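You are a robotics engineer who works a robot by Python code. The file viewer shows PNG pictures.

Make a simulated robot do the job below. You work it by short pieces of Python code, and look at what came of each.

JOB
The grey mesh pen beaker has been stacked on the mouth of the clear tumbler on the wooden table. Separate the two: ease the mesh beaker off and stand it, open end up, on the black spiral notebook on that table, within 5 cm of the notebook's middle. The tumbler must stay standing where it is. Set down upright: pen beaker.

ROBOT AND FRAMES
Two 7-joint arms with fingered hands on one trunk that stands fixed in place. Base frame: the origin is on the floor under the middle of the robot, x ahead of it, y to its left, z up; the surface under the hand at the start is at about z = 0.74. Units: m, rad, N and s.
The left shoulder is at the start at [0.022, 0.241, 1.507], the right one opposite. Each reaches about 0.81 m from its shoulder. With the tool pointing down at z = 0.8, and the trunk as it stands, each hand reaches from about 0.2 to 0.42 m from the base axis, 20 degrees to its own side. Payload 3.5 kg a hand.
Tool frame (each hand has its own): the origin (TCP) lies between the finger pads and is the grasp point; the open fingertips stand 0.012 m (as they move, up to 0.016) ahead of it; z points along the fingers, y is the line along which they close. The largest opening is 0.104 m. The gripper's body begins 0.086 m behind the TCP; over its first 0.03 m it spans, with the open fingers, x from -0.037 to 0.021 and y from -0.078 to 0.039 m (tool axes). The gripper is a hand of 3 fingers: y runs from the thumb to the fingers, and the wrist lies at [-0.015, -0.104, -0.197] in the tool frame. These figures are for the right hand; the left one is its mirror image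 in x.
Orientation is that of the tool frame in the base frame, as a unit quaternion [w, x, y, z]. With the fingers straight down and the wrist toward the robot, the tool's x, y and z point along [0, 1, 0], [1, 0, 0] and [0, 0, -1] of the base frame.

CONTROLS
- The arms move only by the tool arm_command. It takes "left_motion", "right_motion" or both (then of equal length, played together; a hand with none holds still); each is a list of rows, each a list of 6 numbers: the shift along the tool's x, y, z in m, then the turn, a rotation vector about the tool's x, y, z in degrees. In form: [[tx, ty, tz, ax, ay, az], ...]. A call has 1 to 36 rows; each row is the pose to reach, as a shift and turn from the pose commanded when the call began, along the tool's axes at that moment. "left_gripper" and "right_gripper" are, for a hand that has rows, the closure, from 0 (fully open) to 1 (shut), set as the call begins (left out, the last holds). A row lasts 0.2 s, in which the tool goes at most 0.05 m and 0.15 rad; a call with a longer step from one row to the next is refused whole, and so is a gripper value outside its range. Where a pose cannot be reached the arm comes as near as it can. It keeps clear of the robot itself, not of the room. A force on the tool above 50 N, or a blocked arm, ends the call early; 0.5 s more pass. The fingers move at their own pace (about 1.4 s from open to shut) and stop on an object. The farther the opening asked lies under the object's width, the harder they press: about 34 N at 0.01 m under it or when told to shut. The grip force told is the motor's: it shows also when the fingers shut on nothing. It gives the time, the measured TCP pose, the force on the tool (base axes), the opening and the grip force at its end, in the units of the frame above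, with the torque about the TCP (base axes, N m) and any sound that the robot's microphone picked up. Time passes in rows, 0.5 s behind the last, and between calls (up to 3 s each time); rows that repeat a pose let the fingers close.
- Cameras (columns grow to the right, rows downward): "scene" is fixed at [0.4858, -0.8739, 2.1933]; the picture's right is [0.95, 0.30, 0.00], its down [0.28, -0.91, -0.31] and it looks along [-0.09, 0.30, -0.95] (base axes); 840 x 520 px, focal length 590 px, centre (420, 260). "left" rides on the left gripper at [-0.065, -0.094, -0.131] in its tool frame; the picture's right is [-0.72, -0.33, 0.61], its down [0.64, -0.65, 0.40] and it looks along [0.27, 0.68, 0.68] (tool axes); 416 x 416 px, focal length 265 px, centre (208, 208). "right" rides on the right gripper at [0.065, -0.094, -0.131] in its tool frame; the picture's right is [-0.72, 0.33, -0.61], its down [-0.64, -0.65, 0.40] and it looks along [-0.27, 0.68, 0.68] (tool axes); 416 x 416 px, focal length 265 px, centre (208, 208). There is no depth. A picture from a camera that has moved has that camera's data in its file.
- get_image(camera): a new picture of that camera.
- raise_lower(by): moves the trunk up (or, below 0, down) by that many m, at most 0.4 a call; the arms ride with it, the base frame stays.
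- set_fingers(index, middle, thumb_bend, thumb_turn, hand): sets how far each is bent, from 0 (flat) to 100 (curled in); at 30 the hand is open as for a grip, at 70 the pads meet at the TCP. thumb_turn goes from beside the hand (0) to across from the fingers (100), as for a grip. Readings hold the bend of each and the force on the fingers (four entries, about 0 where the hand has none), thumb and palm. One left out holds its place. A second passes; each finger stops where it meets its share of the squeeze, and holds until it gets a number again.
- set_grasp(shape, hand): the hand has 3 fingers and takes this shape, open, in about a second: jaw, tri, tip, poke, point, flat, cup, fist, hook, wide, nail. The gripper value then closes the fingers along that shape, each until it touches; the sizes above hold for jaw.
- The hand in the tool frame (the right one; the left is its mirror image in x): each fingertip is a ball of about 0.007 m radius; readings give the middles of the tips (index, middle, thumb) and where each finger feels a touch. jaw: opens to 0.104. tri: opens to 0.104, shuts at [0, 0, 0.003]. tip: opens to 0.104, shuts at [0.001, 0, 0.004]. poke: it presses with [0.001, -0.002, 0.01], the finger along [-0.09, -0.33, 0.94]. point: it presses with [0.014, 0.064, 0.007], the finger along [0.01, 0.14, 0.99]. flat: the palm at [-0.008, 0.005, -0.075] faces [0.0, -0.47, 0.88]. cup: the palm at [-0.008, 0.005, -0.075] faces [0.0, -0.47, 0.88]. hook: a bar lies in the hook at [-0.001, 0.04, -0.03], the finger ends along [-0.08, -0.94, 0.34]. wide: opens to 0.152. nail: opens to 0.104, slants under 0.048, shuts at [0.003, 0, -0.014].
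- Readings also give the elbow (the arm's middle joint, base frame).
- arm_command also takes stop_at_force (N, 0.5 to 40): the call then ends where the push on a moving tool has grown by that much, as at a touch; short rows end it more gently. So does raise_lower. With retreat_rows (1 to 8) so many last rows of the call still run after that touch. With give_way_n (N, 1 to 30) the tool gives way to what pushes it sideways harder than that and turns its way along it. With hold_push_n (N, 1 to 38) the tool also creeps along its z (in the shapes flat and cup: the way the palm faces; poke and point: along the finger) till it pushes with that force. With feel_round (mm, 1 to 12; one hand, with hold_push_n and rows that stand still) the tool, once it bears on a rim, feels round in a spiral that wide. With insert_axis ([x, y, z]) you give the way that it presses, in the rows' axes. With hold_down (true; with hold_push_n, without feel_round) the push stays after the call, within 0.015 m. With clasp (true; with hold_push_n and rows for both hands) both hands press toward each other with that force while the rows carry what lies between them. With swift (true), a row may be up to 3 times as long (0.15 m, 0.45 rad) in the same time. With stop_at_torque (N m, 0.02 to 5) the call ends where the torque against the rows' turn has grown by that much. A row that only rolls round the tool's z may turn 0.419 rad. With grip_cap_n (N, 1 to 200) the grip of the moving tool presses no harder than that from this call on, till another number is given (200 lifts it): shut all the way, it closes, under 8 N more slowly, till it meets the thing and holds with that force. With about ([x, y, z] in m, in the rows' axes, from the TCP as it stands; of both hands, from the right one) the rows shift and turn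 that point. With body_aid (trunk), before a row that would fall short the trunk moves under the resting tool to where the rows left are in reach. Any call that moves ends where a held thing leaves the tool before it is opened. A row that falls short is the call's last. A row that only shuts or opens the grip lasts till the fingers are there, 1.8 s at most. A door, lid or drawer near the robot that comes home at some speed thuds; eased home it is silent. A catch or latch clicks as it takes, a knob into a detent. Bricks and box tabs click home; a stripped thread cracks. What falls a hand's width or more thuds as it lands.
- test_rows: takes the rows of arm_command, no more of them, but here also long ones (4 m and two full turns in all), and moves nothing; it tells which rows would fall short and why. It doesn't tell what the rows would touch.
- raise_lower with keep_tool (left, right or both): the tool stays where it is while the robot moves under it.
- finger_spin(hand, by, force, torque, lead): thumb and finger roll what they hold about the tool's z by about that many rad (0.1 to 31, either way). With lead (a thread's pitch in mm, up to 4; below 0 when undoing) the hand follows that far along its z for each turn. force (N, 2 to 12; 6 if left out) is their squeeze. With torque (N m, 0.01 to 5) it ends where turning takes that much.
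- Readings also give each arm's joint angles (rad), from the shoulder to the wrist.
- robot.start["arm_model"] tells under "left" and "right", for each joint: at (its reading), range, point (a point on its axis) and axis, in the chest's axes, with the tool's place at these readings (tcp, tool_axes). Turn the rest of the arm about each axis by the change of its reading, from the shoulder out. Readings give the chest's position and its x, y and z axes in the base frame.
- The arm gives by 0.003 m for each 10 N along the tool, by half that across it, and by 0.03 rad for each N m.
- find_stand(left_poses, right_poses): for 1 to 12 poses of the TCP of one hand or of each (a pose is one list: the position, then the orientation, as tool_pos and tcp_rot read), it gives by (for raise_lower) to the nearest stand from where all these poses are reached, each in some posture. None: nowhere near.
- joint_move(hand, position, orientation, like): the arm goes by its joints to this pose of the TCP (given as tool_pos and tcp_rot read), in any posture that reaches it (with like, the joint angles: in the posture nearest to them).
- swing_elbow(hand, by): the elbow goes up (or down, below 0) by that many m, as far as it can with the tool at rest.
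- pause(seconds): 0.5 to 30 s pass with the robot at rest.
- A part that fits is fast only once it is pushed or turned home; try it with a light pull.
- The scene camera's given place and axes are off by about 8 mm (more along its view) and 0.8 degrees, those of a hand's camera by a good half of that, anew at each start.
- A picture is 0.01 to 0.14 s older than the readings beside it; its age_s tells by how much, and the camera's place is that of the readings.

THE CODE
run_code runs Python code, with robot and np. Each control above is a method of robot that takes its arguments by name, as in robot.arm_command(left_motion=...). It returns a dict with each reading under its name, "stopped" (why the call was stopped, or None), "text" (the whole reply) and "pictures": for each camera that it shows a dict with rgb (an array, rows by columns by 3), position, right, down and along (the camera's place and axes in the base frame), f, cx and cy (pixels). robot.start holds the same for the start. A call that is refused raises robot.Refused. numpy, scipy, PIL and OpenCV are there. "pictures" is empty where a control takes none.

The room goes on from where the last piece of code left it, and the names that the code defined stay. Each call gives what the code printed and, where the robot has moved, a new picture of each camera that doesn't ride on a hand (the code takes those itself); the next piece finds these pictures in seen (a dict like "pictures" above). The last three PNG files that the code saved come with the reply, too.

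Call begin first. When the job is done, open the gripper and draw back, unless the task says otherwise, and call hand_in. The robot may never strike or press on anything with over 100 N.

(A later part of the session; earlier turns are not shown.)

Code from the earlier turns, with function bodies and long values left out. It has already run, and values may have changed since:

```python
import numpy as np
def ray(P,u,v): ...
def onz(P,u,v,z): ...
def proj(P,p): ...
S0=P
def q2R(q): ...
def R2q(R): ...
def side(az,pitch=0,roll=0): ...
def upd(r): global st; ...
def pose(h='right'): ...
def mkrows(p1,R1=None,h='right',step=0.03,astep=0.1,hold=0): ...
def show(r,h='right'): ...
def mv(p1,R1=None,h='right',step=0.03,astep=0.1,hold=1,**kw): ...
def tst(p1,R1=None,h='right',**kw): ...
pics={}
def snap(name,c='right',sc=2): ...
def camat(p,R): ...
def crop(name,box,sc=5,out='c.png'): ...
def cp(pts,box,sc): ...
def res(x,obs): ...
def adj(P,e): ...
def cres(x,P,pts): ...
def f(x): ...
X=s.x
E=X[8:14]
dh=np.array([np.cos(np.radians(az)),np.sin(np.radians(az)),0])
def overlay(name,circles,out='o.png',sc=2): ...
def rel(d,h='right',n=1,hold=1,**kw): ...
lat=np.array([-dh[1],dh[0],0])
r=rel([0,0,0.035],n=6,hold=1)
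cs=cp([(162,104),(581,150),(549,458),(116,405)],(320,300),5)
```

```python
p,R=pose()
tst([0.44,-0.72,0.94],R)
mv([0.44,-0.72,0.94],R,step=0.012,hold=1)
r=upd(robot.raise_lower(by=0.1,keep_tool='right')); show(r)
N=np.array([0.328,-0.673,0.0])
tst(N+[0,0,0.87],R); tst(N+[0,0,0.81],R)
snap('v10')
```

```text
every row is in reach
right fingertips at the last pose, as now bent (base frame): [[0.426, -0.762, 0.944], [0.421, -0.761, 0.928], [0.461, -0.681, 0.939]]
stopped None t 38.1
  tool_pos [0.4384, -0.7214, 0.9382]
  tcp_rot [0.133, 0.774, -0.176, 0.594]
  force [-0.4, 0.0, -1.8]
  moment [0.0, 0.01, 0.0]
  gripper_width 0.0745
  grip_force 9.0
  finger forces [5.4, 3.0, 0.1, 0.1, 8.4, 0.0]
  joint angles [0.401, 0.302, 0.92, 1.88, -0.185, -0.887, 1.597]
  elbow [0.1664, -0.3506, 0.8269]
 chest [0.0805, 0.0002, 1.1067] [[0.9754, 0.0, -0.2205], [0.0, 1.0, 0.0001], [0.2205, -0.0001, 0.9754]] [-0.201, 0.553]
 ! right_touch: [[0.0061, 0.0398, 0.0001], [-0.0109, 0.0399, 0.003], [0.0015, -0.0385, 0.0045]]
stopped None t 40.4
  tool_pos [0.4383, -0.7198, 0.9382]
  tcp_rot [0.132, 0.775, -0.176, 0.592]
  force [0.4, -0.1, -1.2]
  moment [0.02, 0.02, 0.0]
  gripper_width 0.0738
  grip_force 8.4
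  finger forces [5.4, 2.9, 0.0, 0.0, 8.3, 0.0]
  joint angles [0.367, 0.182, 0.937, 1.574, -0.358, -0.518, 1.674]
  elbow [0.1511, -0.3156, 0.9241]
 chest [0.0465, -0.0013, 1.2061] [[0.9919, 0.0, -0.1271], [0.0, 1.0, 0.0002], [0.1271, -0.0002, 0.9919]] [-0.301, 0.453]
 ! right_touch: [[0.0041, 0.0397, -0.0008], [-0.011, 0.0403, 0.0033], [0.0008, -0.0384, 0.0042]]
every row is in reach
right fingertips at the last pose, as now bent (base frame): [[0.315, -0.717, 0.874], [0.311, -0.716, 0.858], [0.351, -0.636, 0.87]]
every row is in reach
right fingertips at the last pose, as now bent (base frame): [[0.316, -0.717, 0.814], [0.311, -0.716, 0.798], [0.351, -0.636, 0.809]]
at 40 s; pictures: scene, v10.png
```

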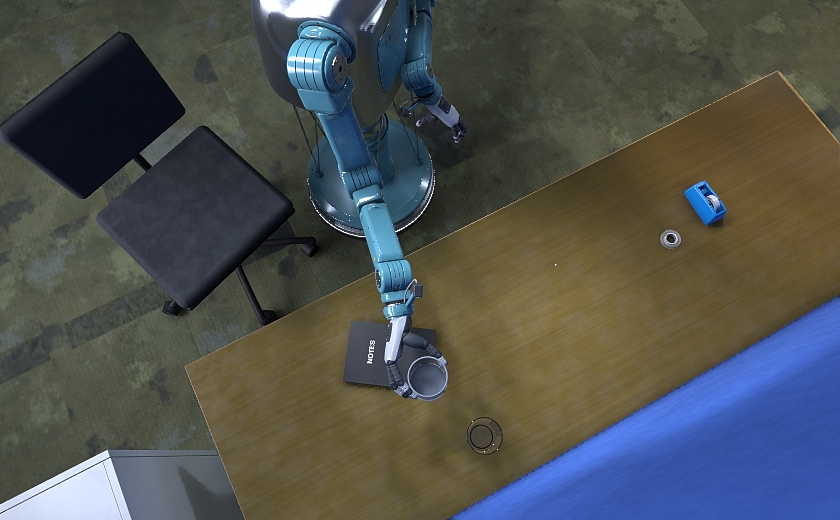

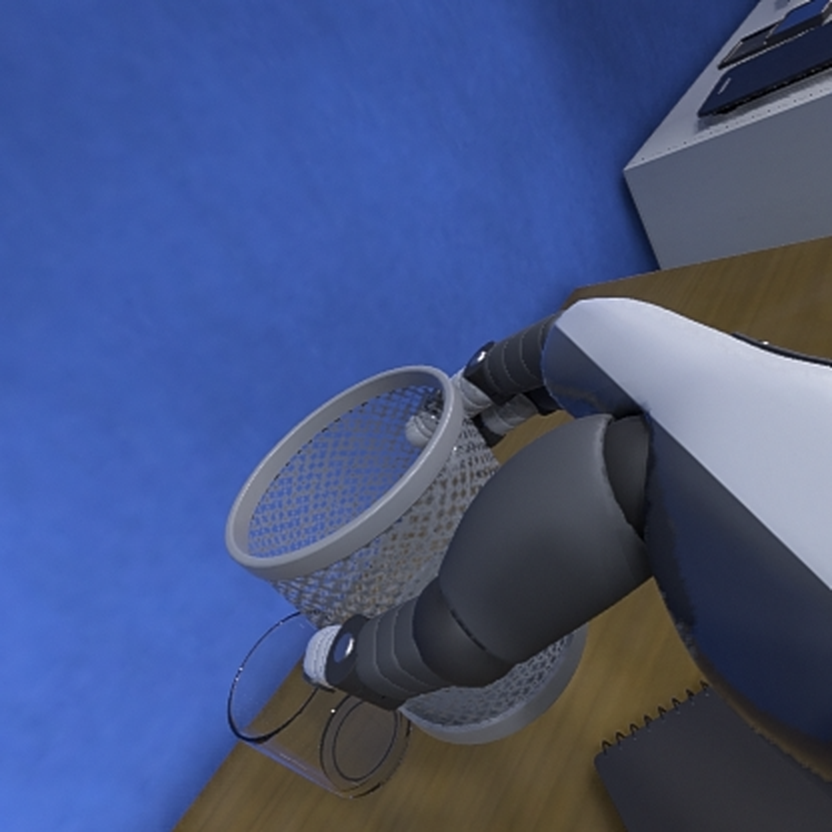

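```python
Rhold=q2R([0.133,0.774,-0.176,0.594])
mv(N+[0,0,0.90],Rhold,step=0.012,hold=1)
r=mv(N+[0,0,0.85],Rhold,step=0.01,hold=4); print(r.get('right_mean force'))
snap('v11')
pics['s']=robot.get_image(camera='scene')['pictures']['scene']; crop('s',(320,280,460,420),7)
```

```text
stopped None t 43.0
  tool_pos [0.3286, -0.6762, 0.9008]
  tcp_rot [0.135, 0.771, -0.174, 0.597]
  force [0.2, 0.1, -1.5]
  moment [-0.02, 0.02, -0.01]
  gripper_width 0.0738
  grip_force 8.9
  finger forces [5.2, 3.1, 0.1, 0.0, 8.5, 0.1]
  joint angles [0.021, -0.007, 1.018, 1.855, -0.166, -0.436, 1.672]
  elbow [0.0476, -0.2624, 0.9021]
 chest [0.0462, -0.0013, 1.2062] [[0.9919, 0.0, -0.1269], [0.0, 1.0, 0.0002], [0.1269, -0.0002, 0.9919]] [-0.301, 0.453]
 ! right_touch: [[0.0045, 0.0394, -0.0005], [-0.011, 0.0402, 0.0026], [0.0007, -0.0392, 0.0032]]
stopped None t 45.1
  tool_pos [0.3291, -0.6706, 0.8488]
  tcp_rot [0.133, 0.774, -0.175, 0.594]
  force [-0.6, -0.5, -1.6]
  moment [0.05, -0.02, 0.03]
  gripper_width 0.0738
  grip_force 8.7
  finger forces [5.3, 3.2, 0.0, 0.0, 8.4, 0.0]
  joint angles [0.038, -0.038, 1.025, 1.696, -0.253, -0.272, 1.73]
  elbow [0.0518, -0.2534, 0.9027]
 chest [0.0462, -0.0012, 1.206] [[0.9919, 0.0, -0.127], [0.0, 1.0, 0.0001], [0.127, -0.0001, 0.9919]] [-0.301, 0.453]
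 ! right_touch: [[0.0041, 0.0399, -0.0005], [-0.011, 0.0395, 0.0022], [0.0001, -0.0386, 0.0033]]
[0.06, 0.15, -1.12]
at 45 s; pictures: scene, v11.png, c.png
```

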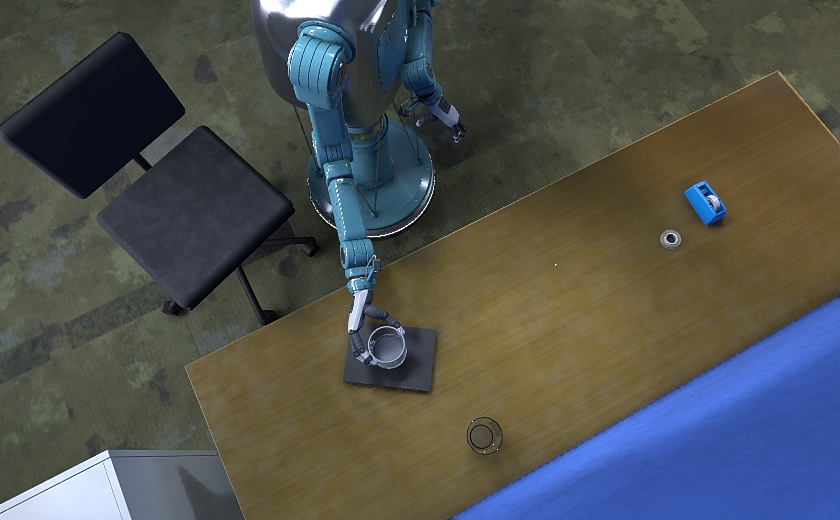

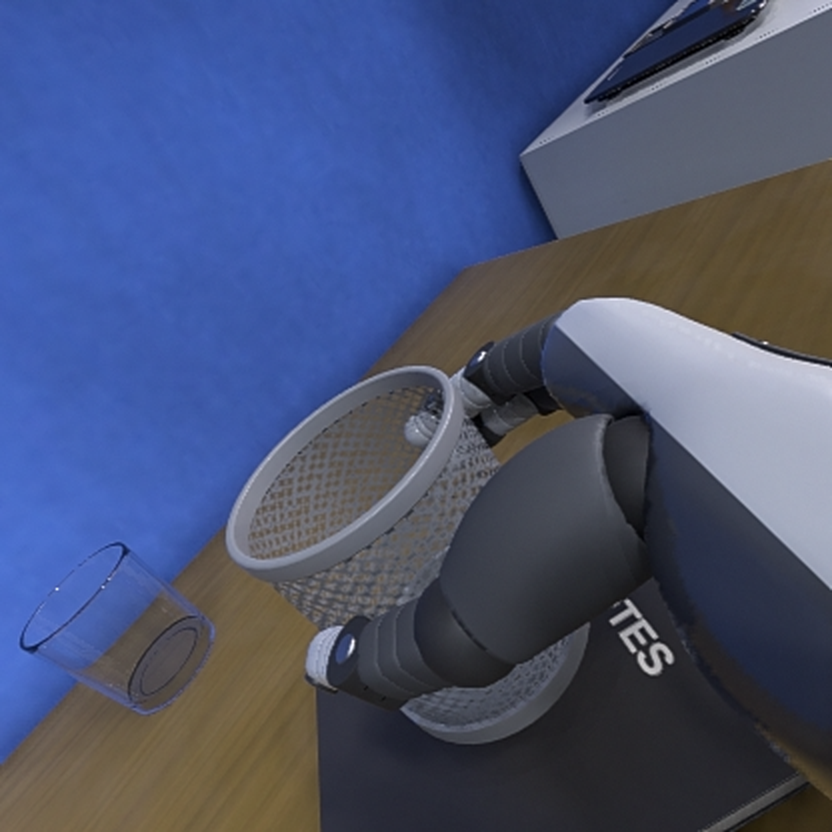

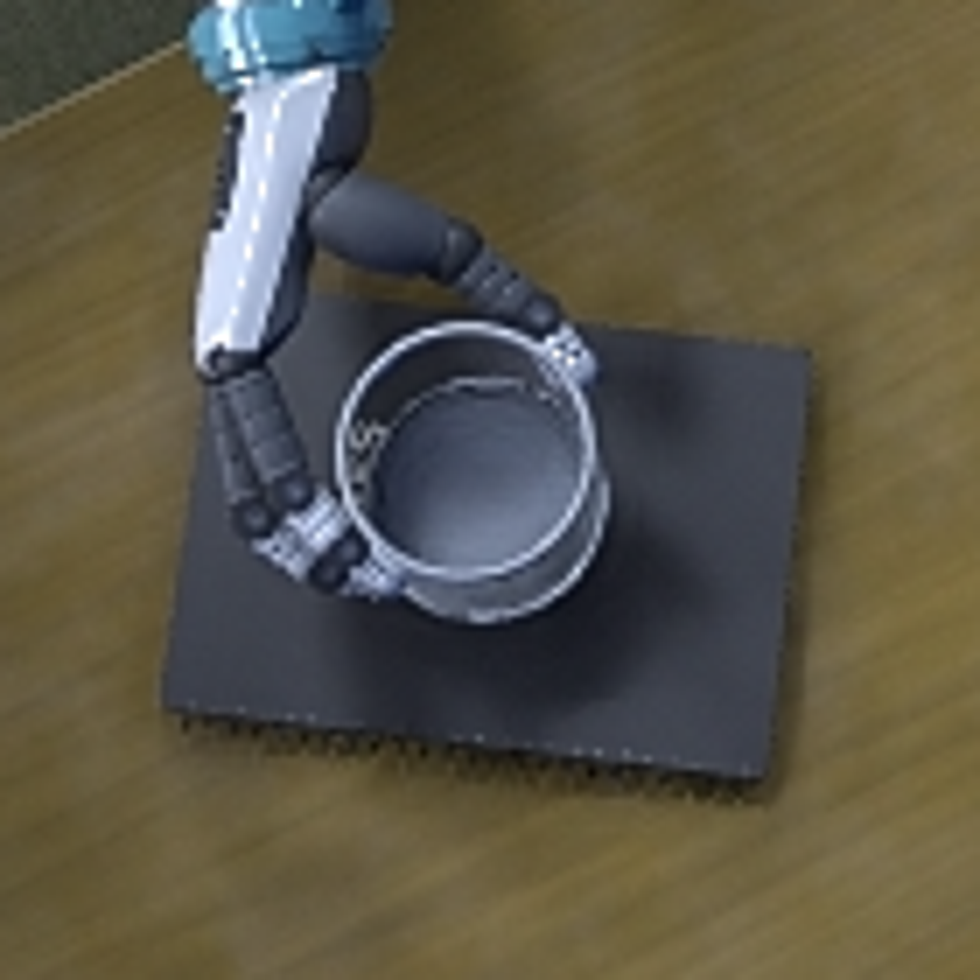

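```python
rel([0,-0.005,-0.015],n=4,hold=2)
r=rel([0,0,-0.03],n=20,hold=0,stop_at_force=2.0)
r=upd(robot.pause(seconds=1.0)); print(r['right_mean force'],r['right_tool_pos'])
snap('v12')
```

```text
stopped None t 46.4
  tool_pos [0.3283, -0.6755, 0.8341]
  tcp_rot [0.134, 0.774, -0.174, 0.594]
  force [-0.8, -0.6, -0.9]
  moment [0.0, -0.03, 0.03]
  gripper_width 0.0738
  grip_force 9.3
  finger forces [5.3, 3.2, 0.1, 0.1, 8.4, 0.0]
  joint angles [0.054, -0.026, 1.038, 1.627, -0.258, -0.218, 1.726]
  elbow [0.0606, -0.2551, 0.9039]
 chest [0.0462, -0.0012, 1.206] [[0.9919, 0.0, -0.1269], [0.0, 1.0, 0.0001], [0.1269, -0.0001, 0.9919]] [-0.301, 0.453]
 ! right_touch: [[0.0056, 0.0401, 0.0001], [-0.0103, 0.0396, 0.0024], [-0.0002, -0.0395, 0.004]]
stopped stopped in row 14 (right hand): the force on the tool changed by as much as was asked; the commanded pose now lies on the row's line, as far along as the tool got t 49.7
  tool_pos [0.3288, -0.6766, 0.8154]
  tcp_rot [0.132, 0.775, -0.176, 0.593]
  force [-0.4, 0.3, 0.2]
  moment [0.02, 0.02, 0.02]
  gripper_width 0.0725
  grip_force 9.7
  finger forces [5.0, 3.2, 0.0, 0.0, 7.8, 0.1]
  joint angles [0.077, -0.028, 1.059, 1.55, -0.267, -0.148, 1.717]
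  elbow [0.063, -0.2582, 0.9016]
 chest [0.0462, -0.0011, 1.206] [[0.9919, 0.0, -0.1269], [0.0, 1.0, 0.0], [0.1269, 0.0, 0.9919]] [-0.301, 0.454]
 ! right_touch: [[0.0053, 0.0403, 0.0005], [-0.0108, 0.0405, 0.0033], [0.0011, -0.0381, 0.004]]
[-0.16, -0.09, -0.32] [0.3288, -0.6767, 0.8154]
at 51 s; pictures: scene, v12.png
```

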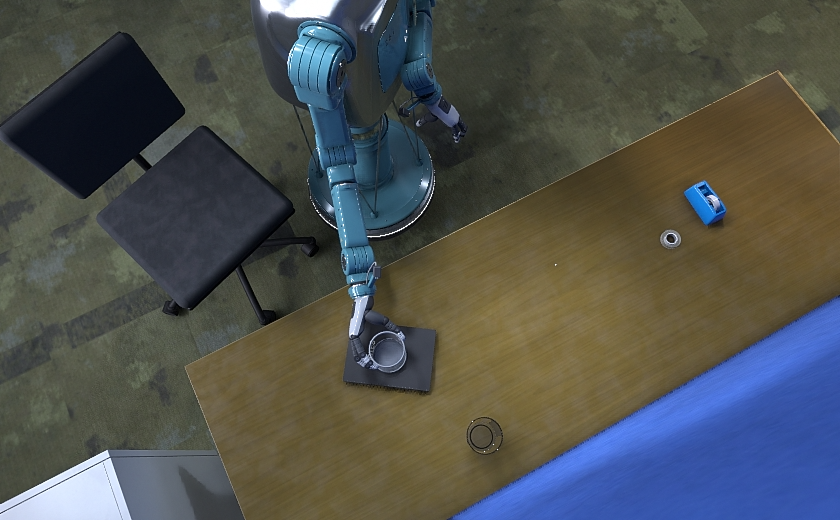

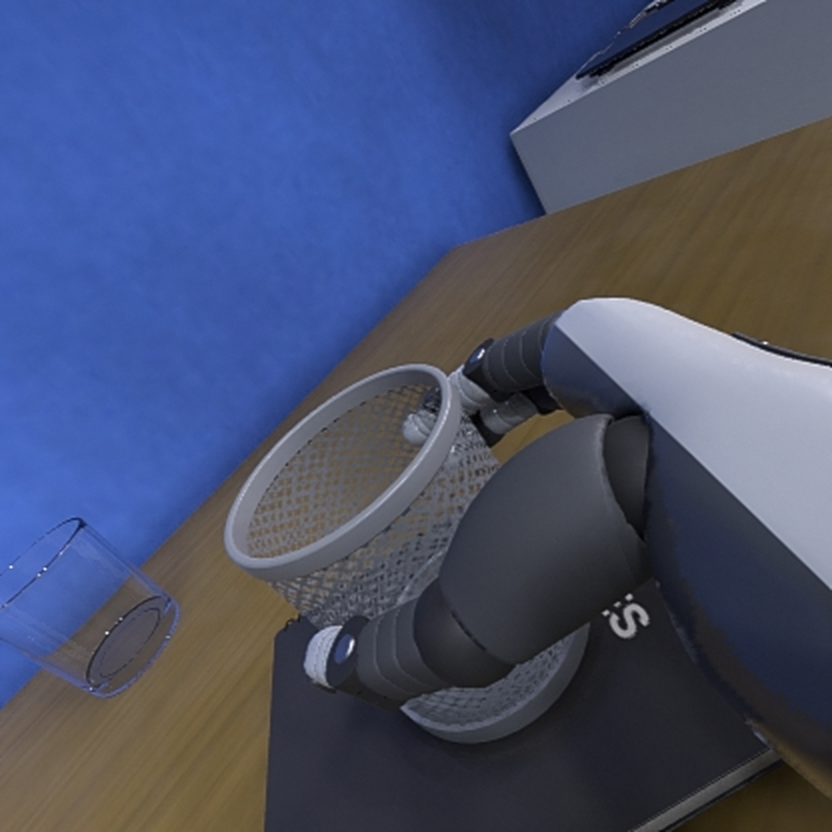

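```python
rel([0,0,-0.0005],n=1,hold=1)
r=rel([0,0,0],n=1,hold=5,right_gripper=0.0)
snap('v13')
pics['s']=robot.get_image(camera='scene')['pictures']['scene']; crop('s',(320,280,460,420),7)
p,R=pose(); tst(p-0.09*dh+[0,0,0.02],R)
```

```text
stopped None t 51.2
  tool_pos [0.3288, -0.6767, 0.8154]
  tcp_rot [0.133, 0.774, -0.176, 0.594]
  force [0.6, -0.6, -0.6]
  moment [0.01, -0.03, 0.0]
  gripper_width 0.0725
  grip_force 8.7
  finger forces [5.0, 3.2, 0.0, 0.0, 7.9, 0.0]
  joint angles [0.077, -0.028, 1.059, 1.55, -0.267, -0.148, 1.717]
  elbow [0.063, -0.2582, 0.9016]
 chest [0.0462, -0.0011, 1.206] [[0.9919, 0.0, -0.1269], [0.0, 1.0, 0.0], [0.1269, 0.0, 0.9919]] [-0.301, 0.454]
 ! right_touch: [[0.0056, 0.0403, 0.0014], [-0.011, 0.0398, 0.0031], [-0.0006, -0.0391, 0.0037]]
stopped None t 53.6
  tool_pos [0.3288, -0.6766, 0.8154]
  tcp_rot [0.133, 0.774, -0.176, 0.594]
  force [0.1, 0.2, -0.1]
  moment [-0.03, -0.01, -0.03]
  gripper_width 0.1015
  grip_force 0.1
  finger forces [0.0, 0.0, 0.0, 0.0, 0.1, 0.1]
  joint angles [0.077, -0.028, 1.059, 1.548, -0.269, -0.148, 1.717]
  elbow [0.063, -0.2582, 0.9016]
 chest [0.0462, -0.0011, 1.206] [[0.9919, 0.0, -0.1269], [0.0, 1.0, 0.0], [0.1269, 0.0, 0.9919]] [-0.301, 0.454]
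every row is in reach
right fingertips at the last pose, as now bent (base frame): [[0.226, -0.693, 0.841], [0.223, -0.692, 0.824], [0.274, -0.585, 0.836]]
at 54 s; pictures: scene, v13.png, c.png
```

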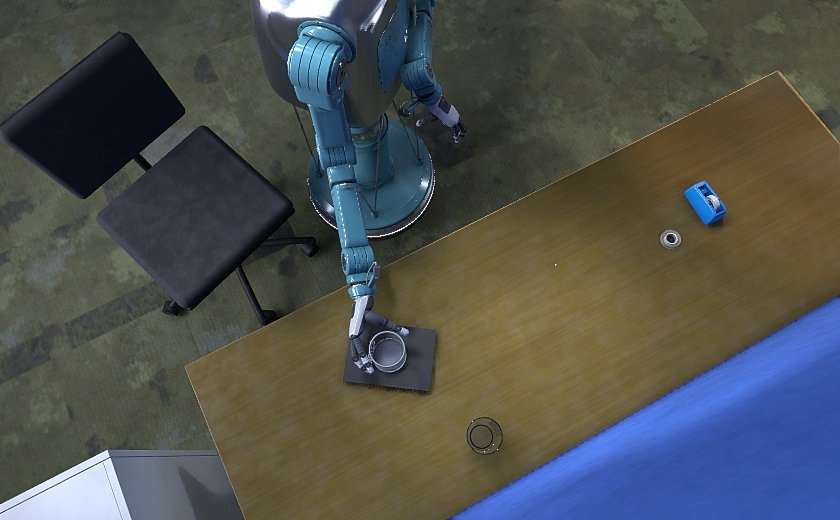

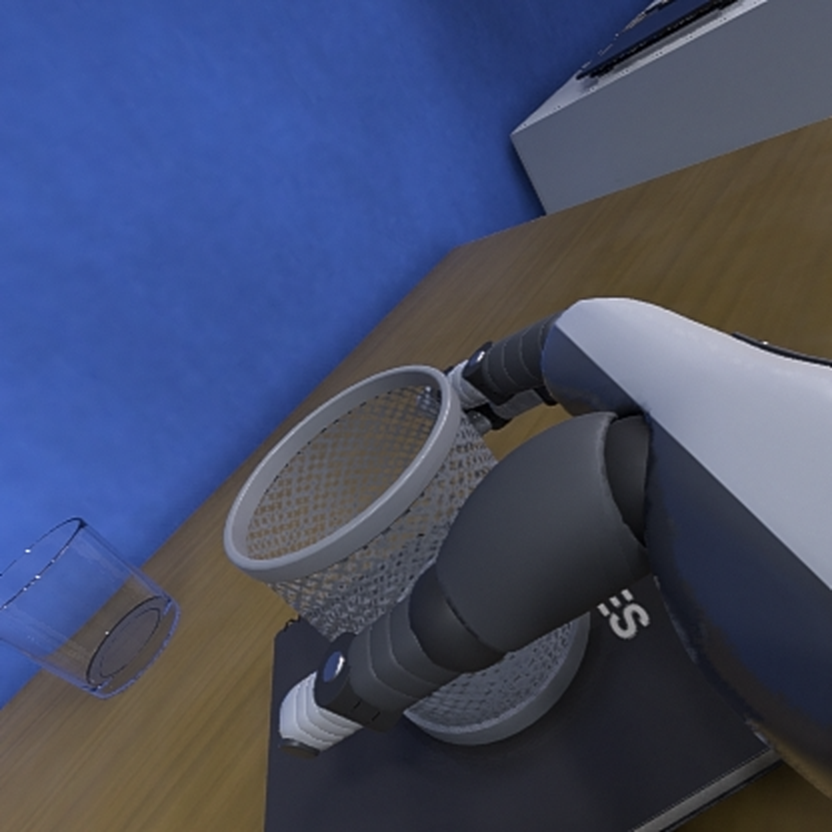

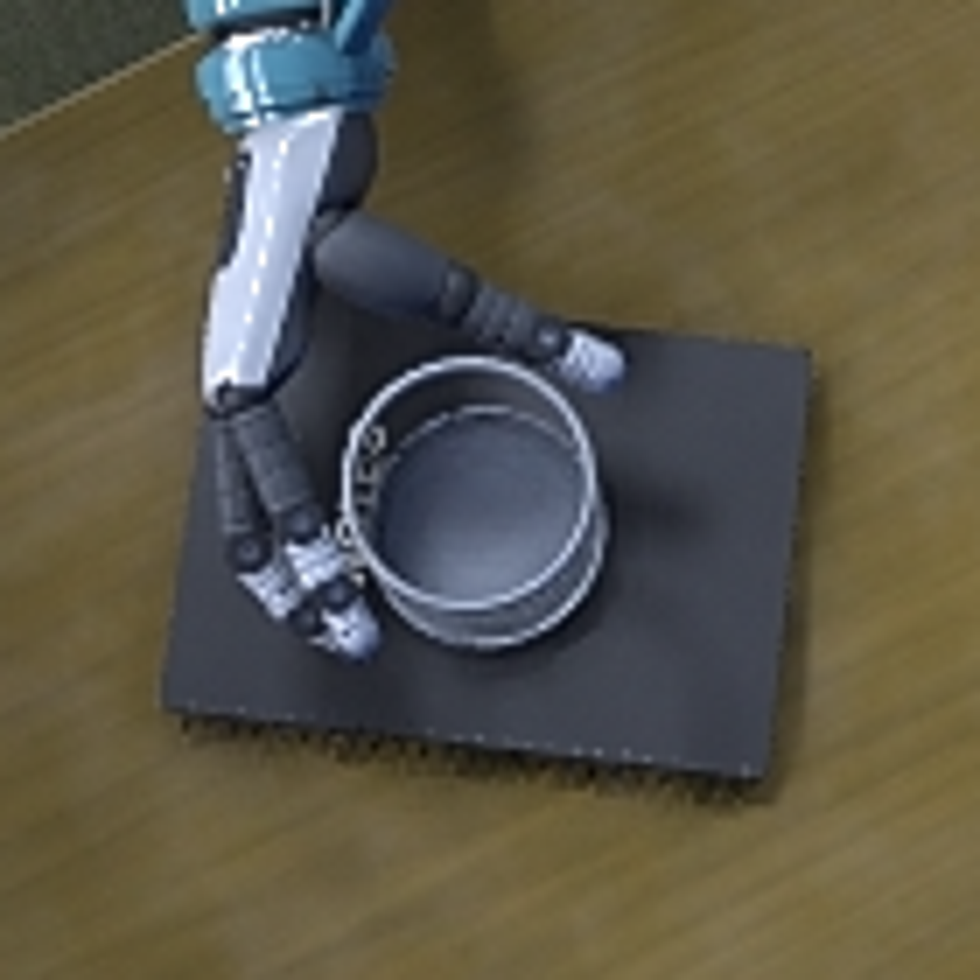

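```python
rel(-0.065*dh+np.array([0,0,0.012]),n=10,hold=1)
r=upd(robot.raise_lower(by=0.18)); show(r); print(r['left_tool_pos'])
r=upd(robot.pause(seconds=2))
snap('v14')
pics['s']=robot.get_image(camera='scene')['pictures']['scene']; crop('s',(320,300,560,500),5)
```

```text
stopped None t 56.0
  tool_pos [0.2691, -0.6484, 0.8275]
  tcp_rot [0.133, 0.774, -0.176, 0.594]
  force [1.3, 0.6, -0.4]
  moment [-0.01, -0.01, 0.02]
  gripper_width 0.1015
  grip_force 0.0
  finger forces [0.1, 0.0, 0.0, 0.0, 0.1, 0.1]
  joint angles [-0.173, -0.089, 0.984, 1.752, -0.456, -0.194, 2.084]
  elbow [-0.0093, -0.2368, 0.9099]
 chest [0.0467, 0.0003, 1.2054] [[0.9919, 0.0, -0.1272], [0.0, 1.0, -0.0001], [0.1272, 0.0001, 0.9919]] [-0.301, 0.454]
stopped None t 58.8
  tool_pos [0.2691, -0.6485, 1.0076]
  tcp_rot [0.133, 0.774, -0.175, 0.594]
  force [0.0, -0.6, 0.0]
  moment [0.02, 0.04, 0.03]
  gripper_width 0.1015
  grip_force 0.1
  finger forces [0.0, 0.0, 0.0, 0.0, 0.0, 0.0]
  joint angles [-0.244, -0.026, 0.881, 1.702, -0.785, -0.269, 2.421]
  elbow [-0.0301, -0.2541, 1.0932]
 chest [0.0093, 0.0, 1.386] [[0.9996, 0.0, -0.0284], [0.0, 1.0, 0.0], [0.0284, 0.0, 0.9996]] [-0.481, 0.274]
[0.2588, -0.0292, 0.8912]
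at 61 s; pictures: scene, v14.png, c.png
```

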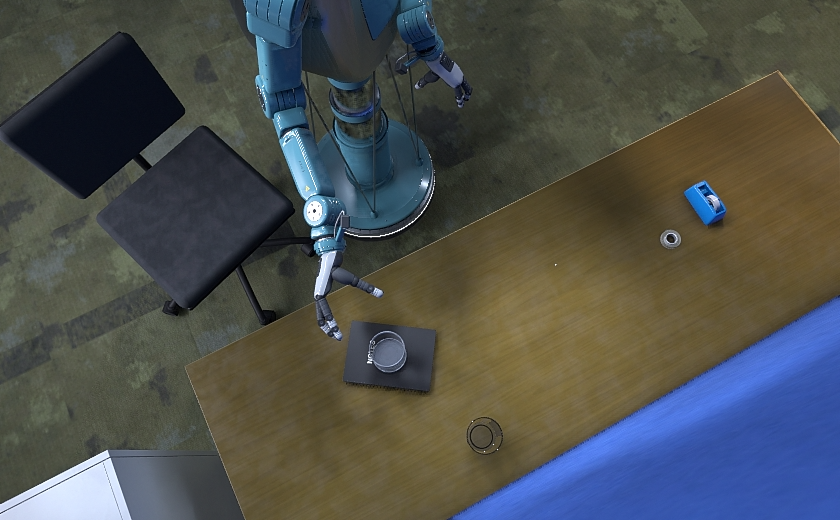

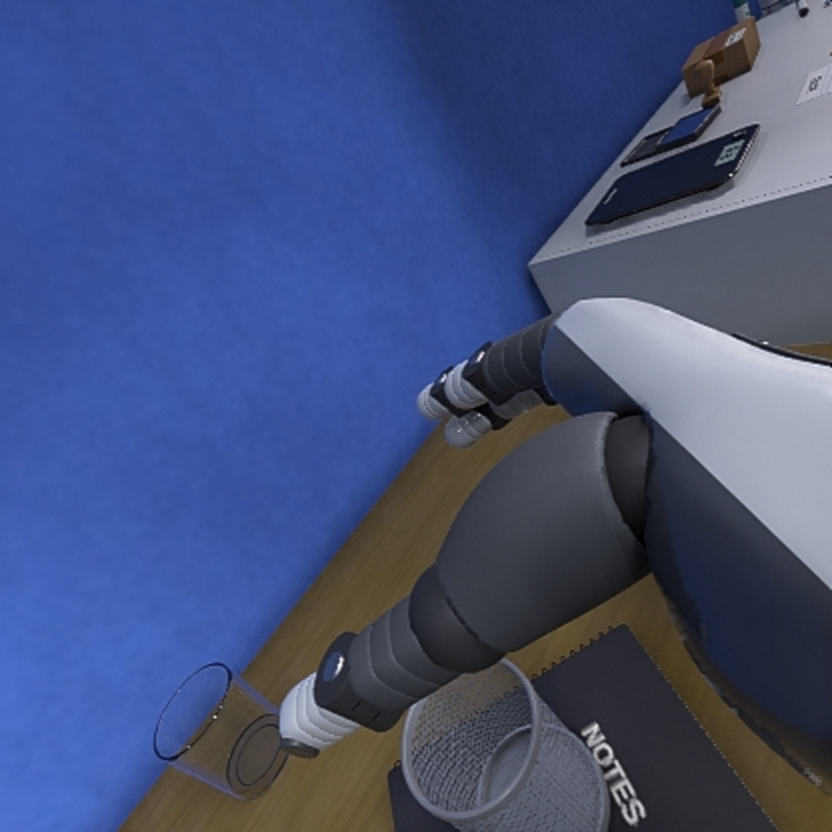

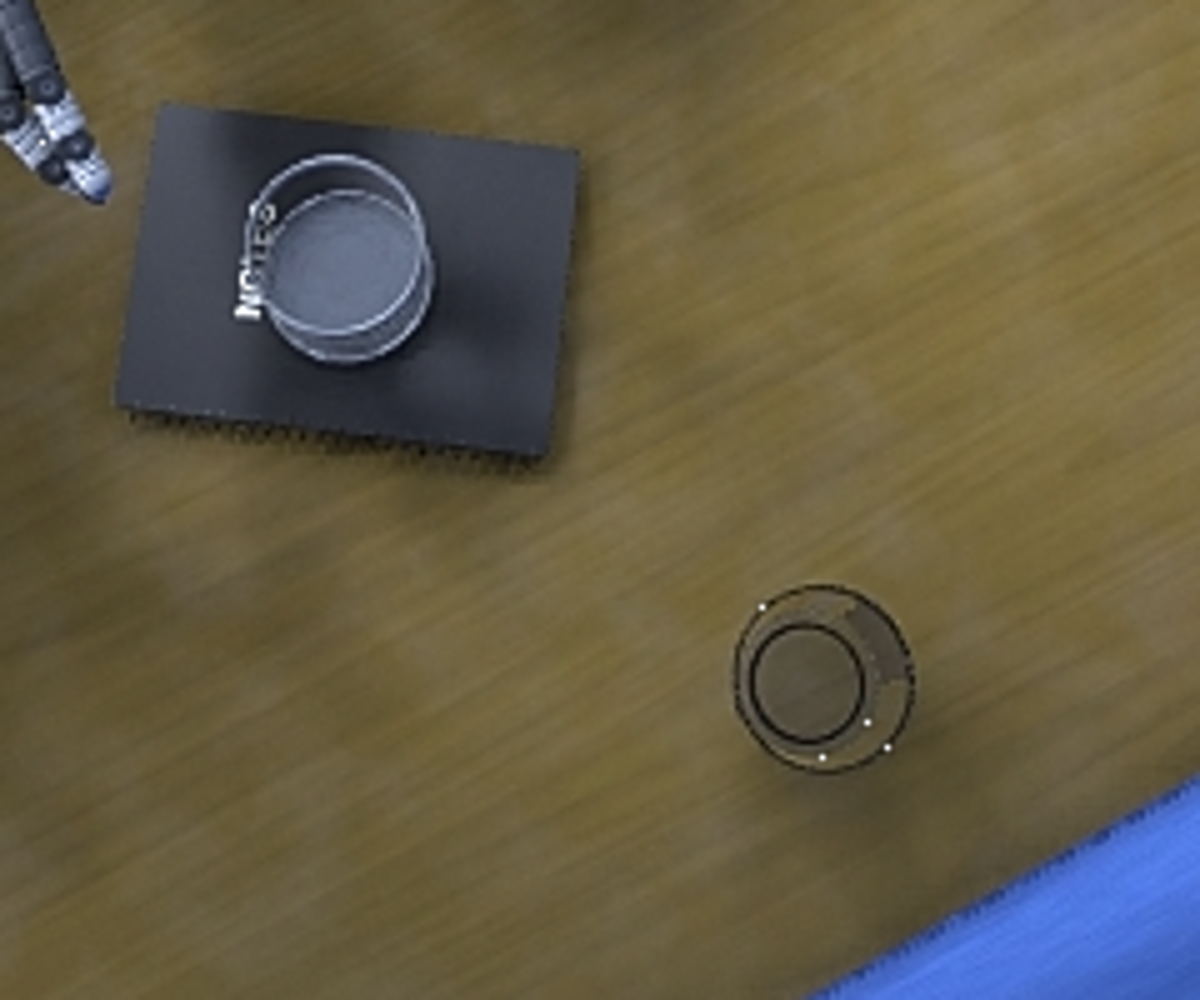

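Request:
hand_in()

```text
Handed in.
```

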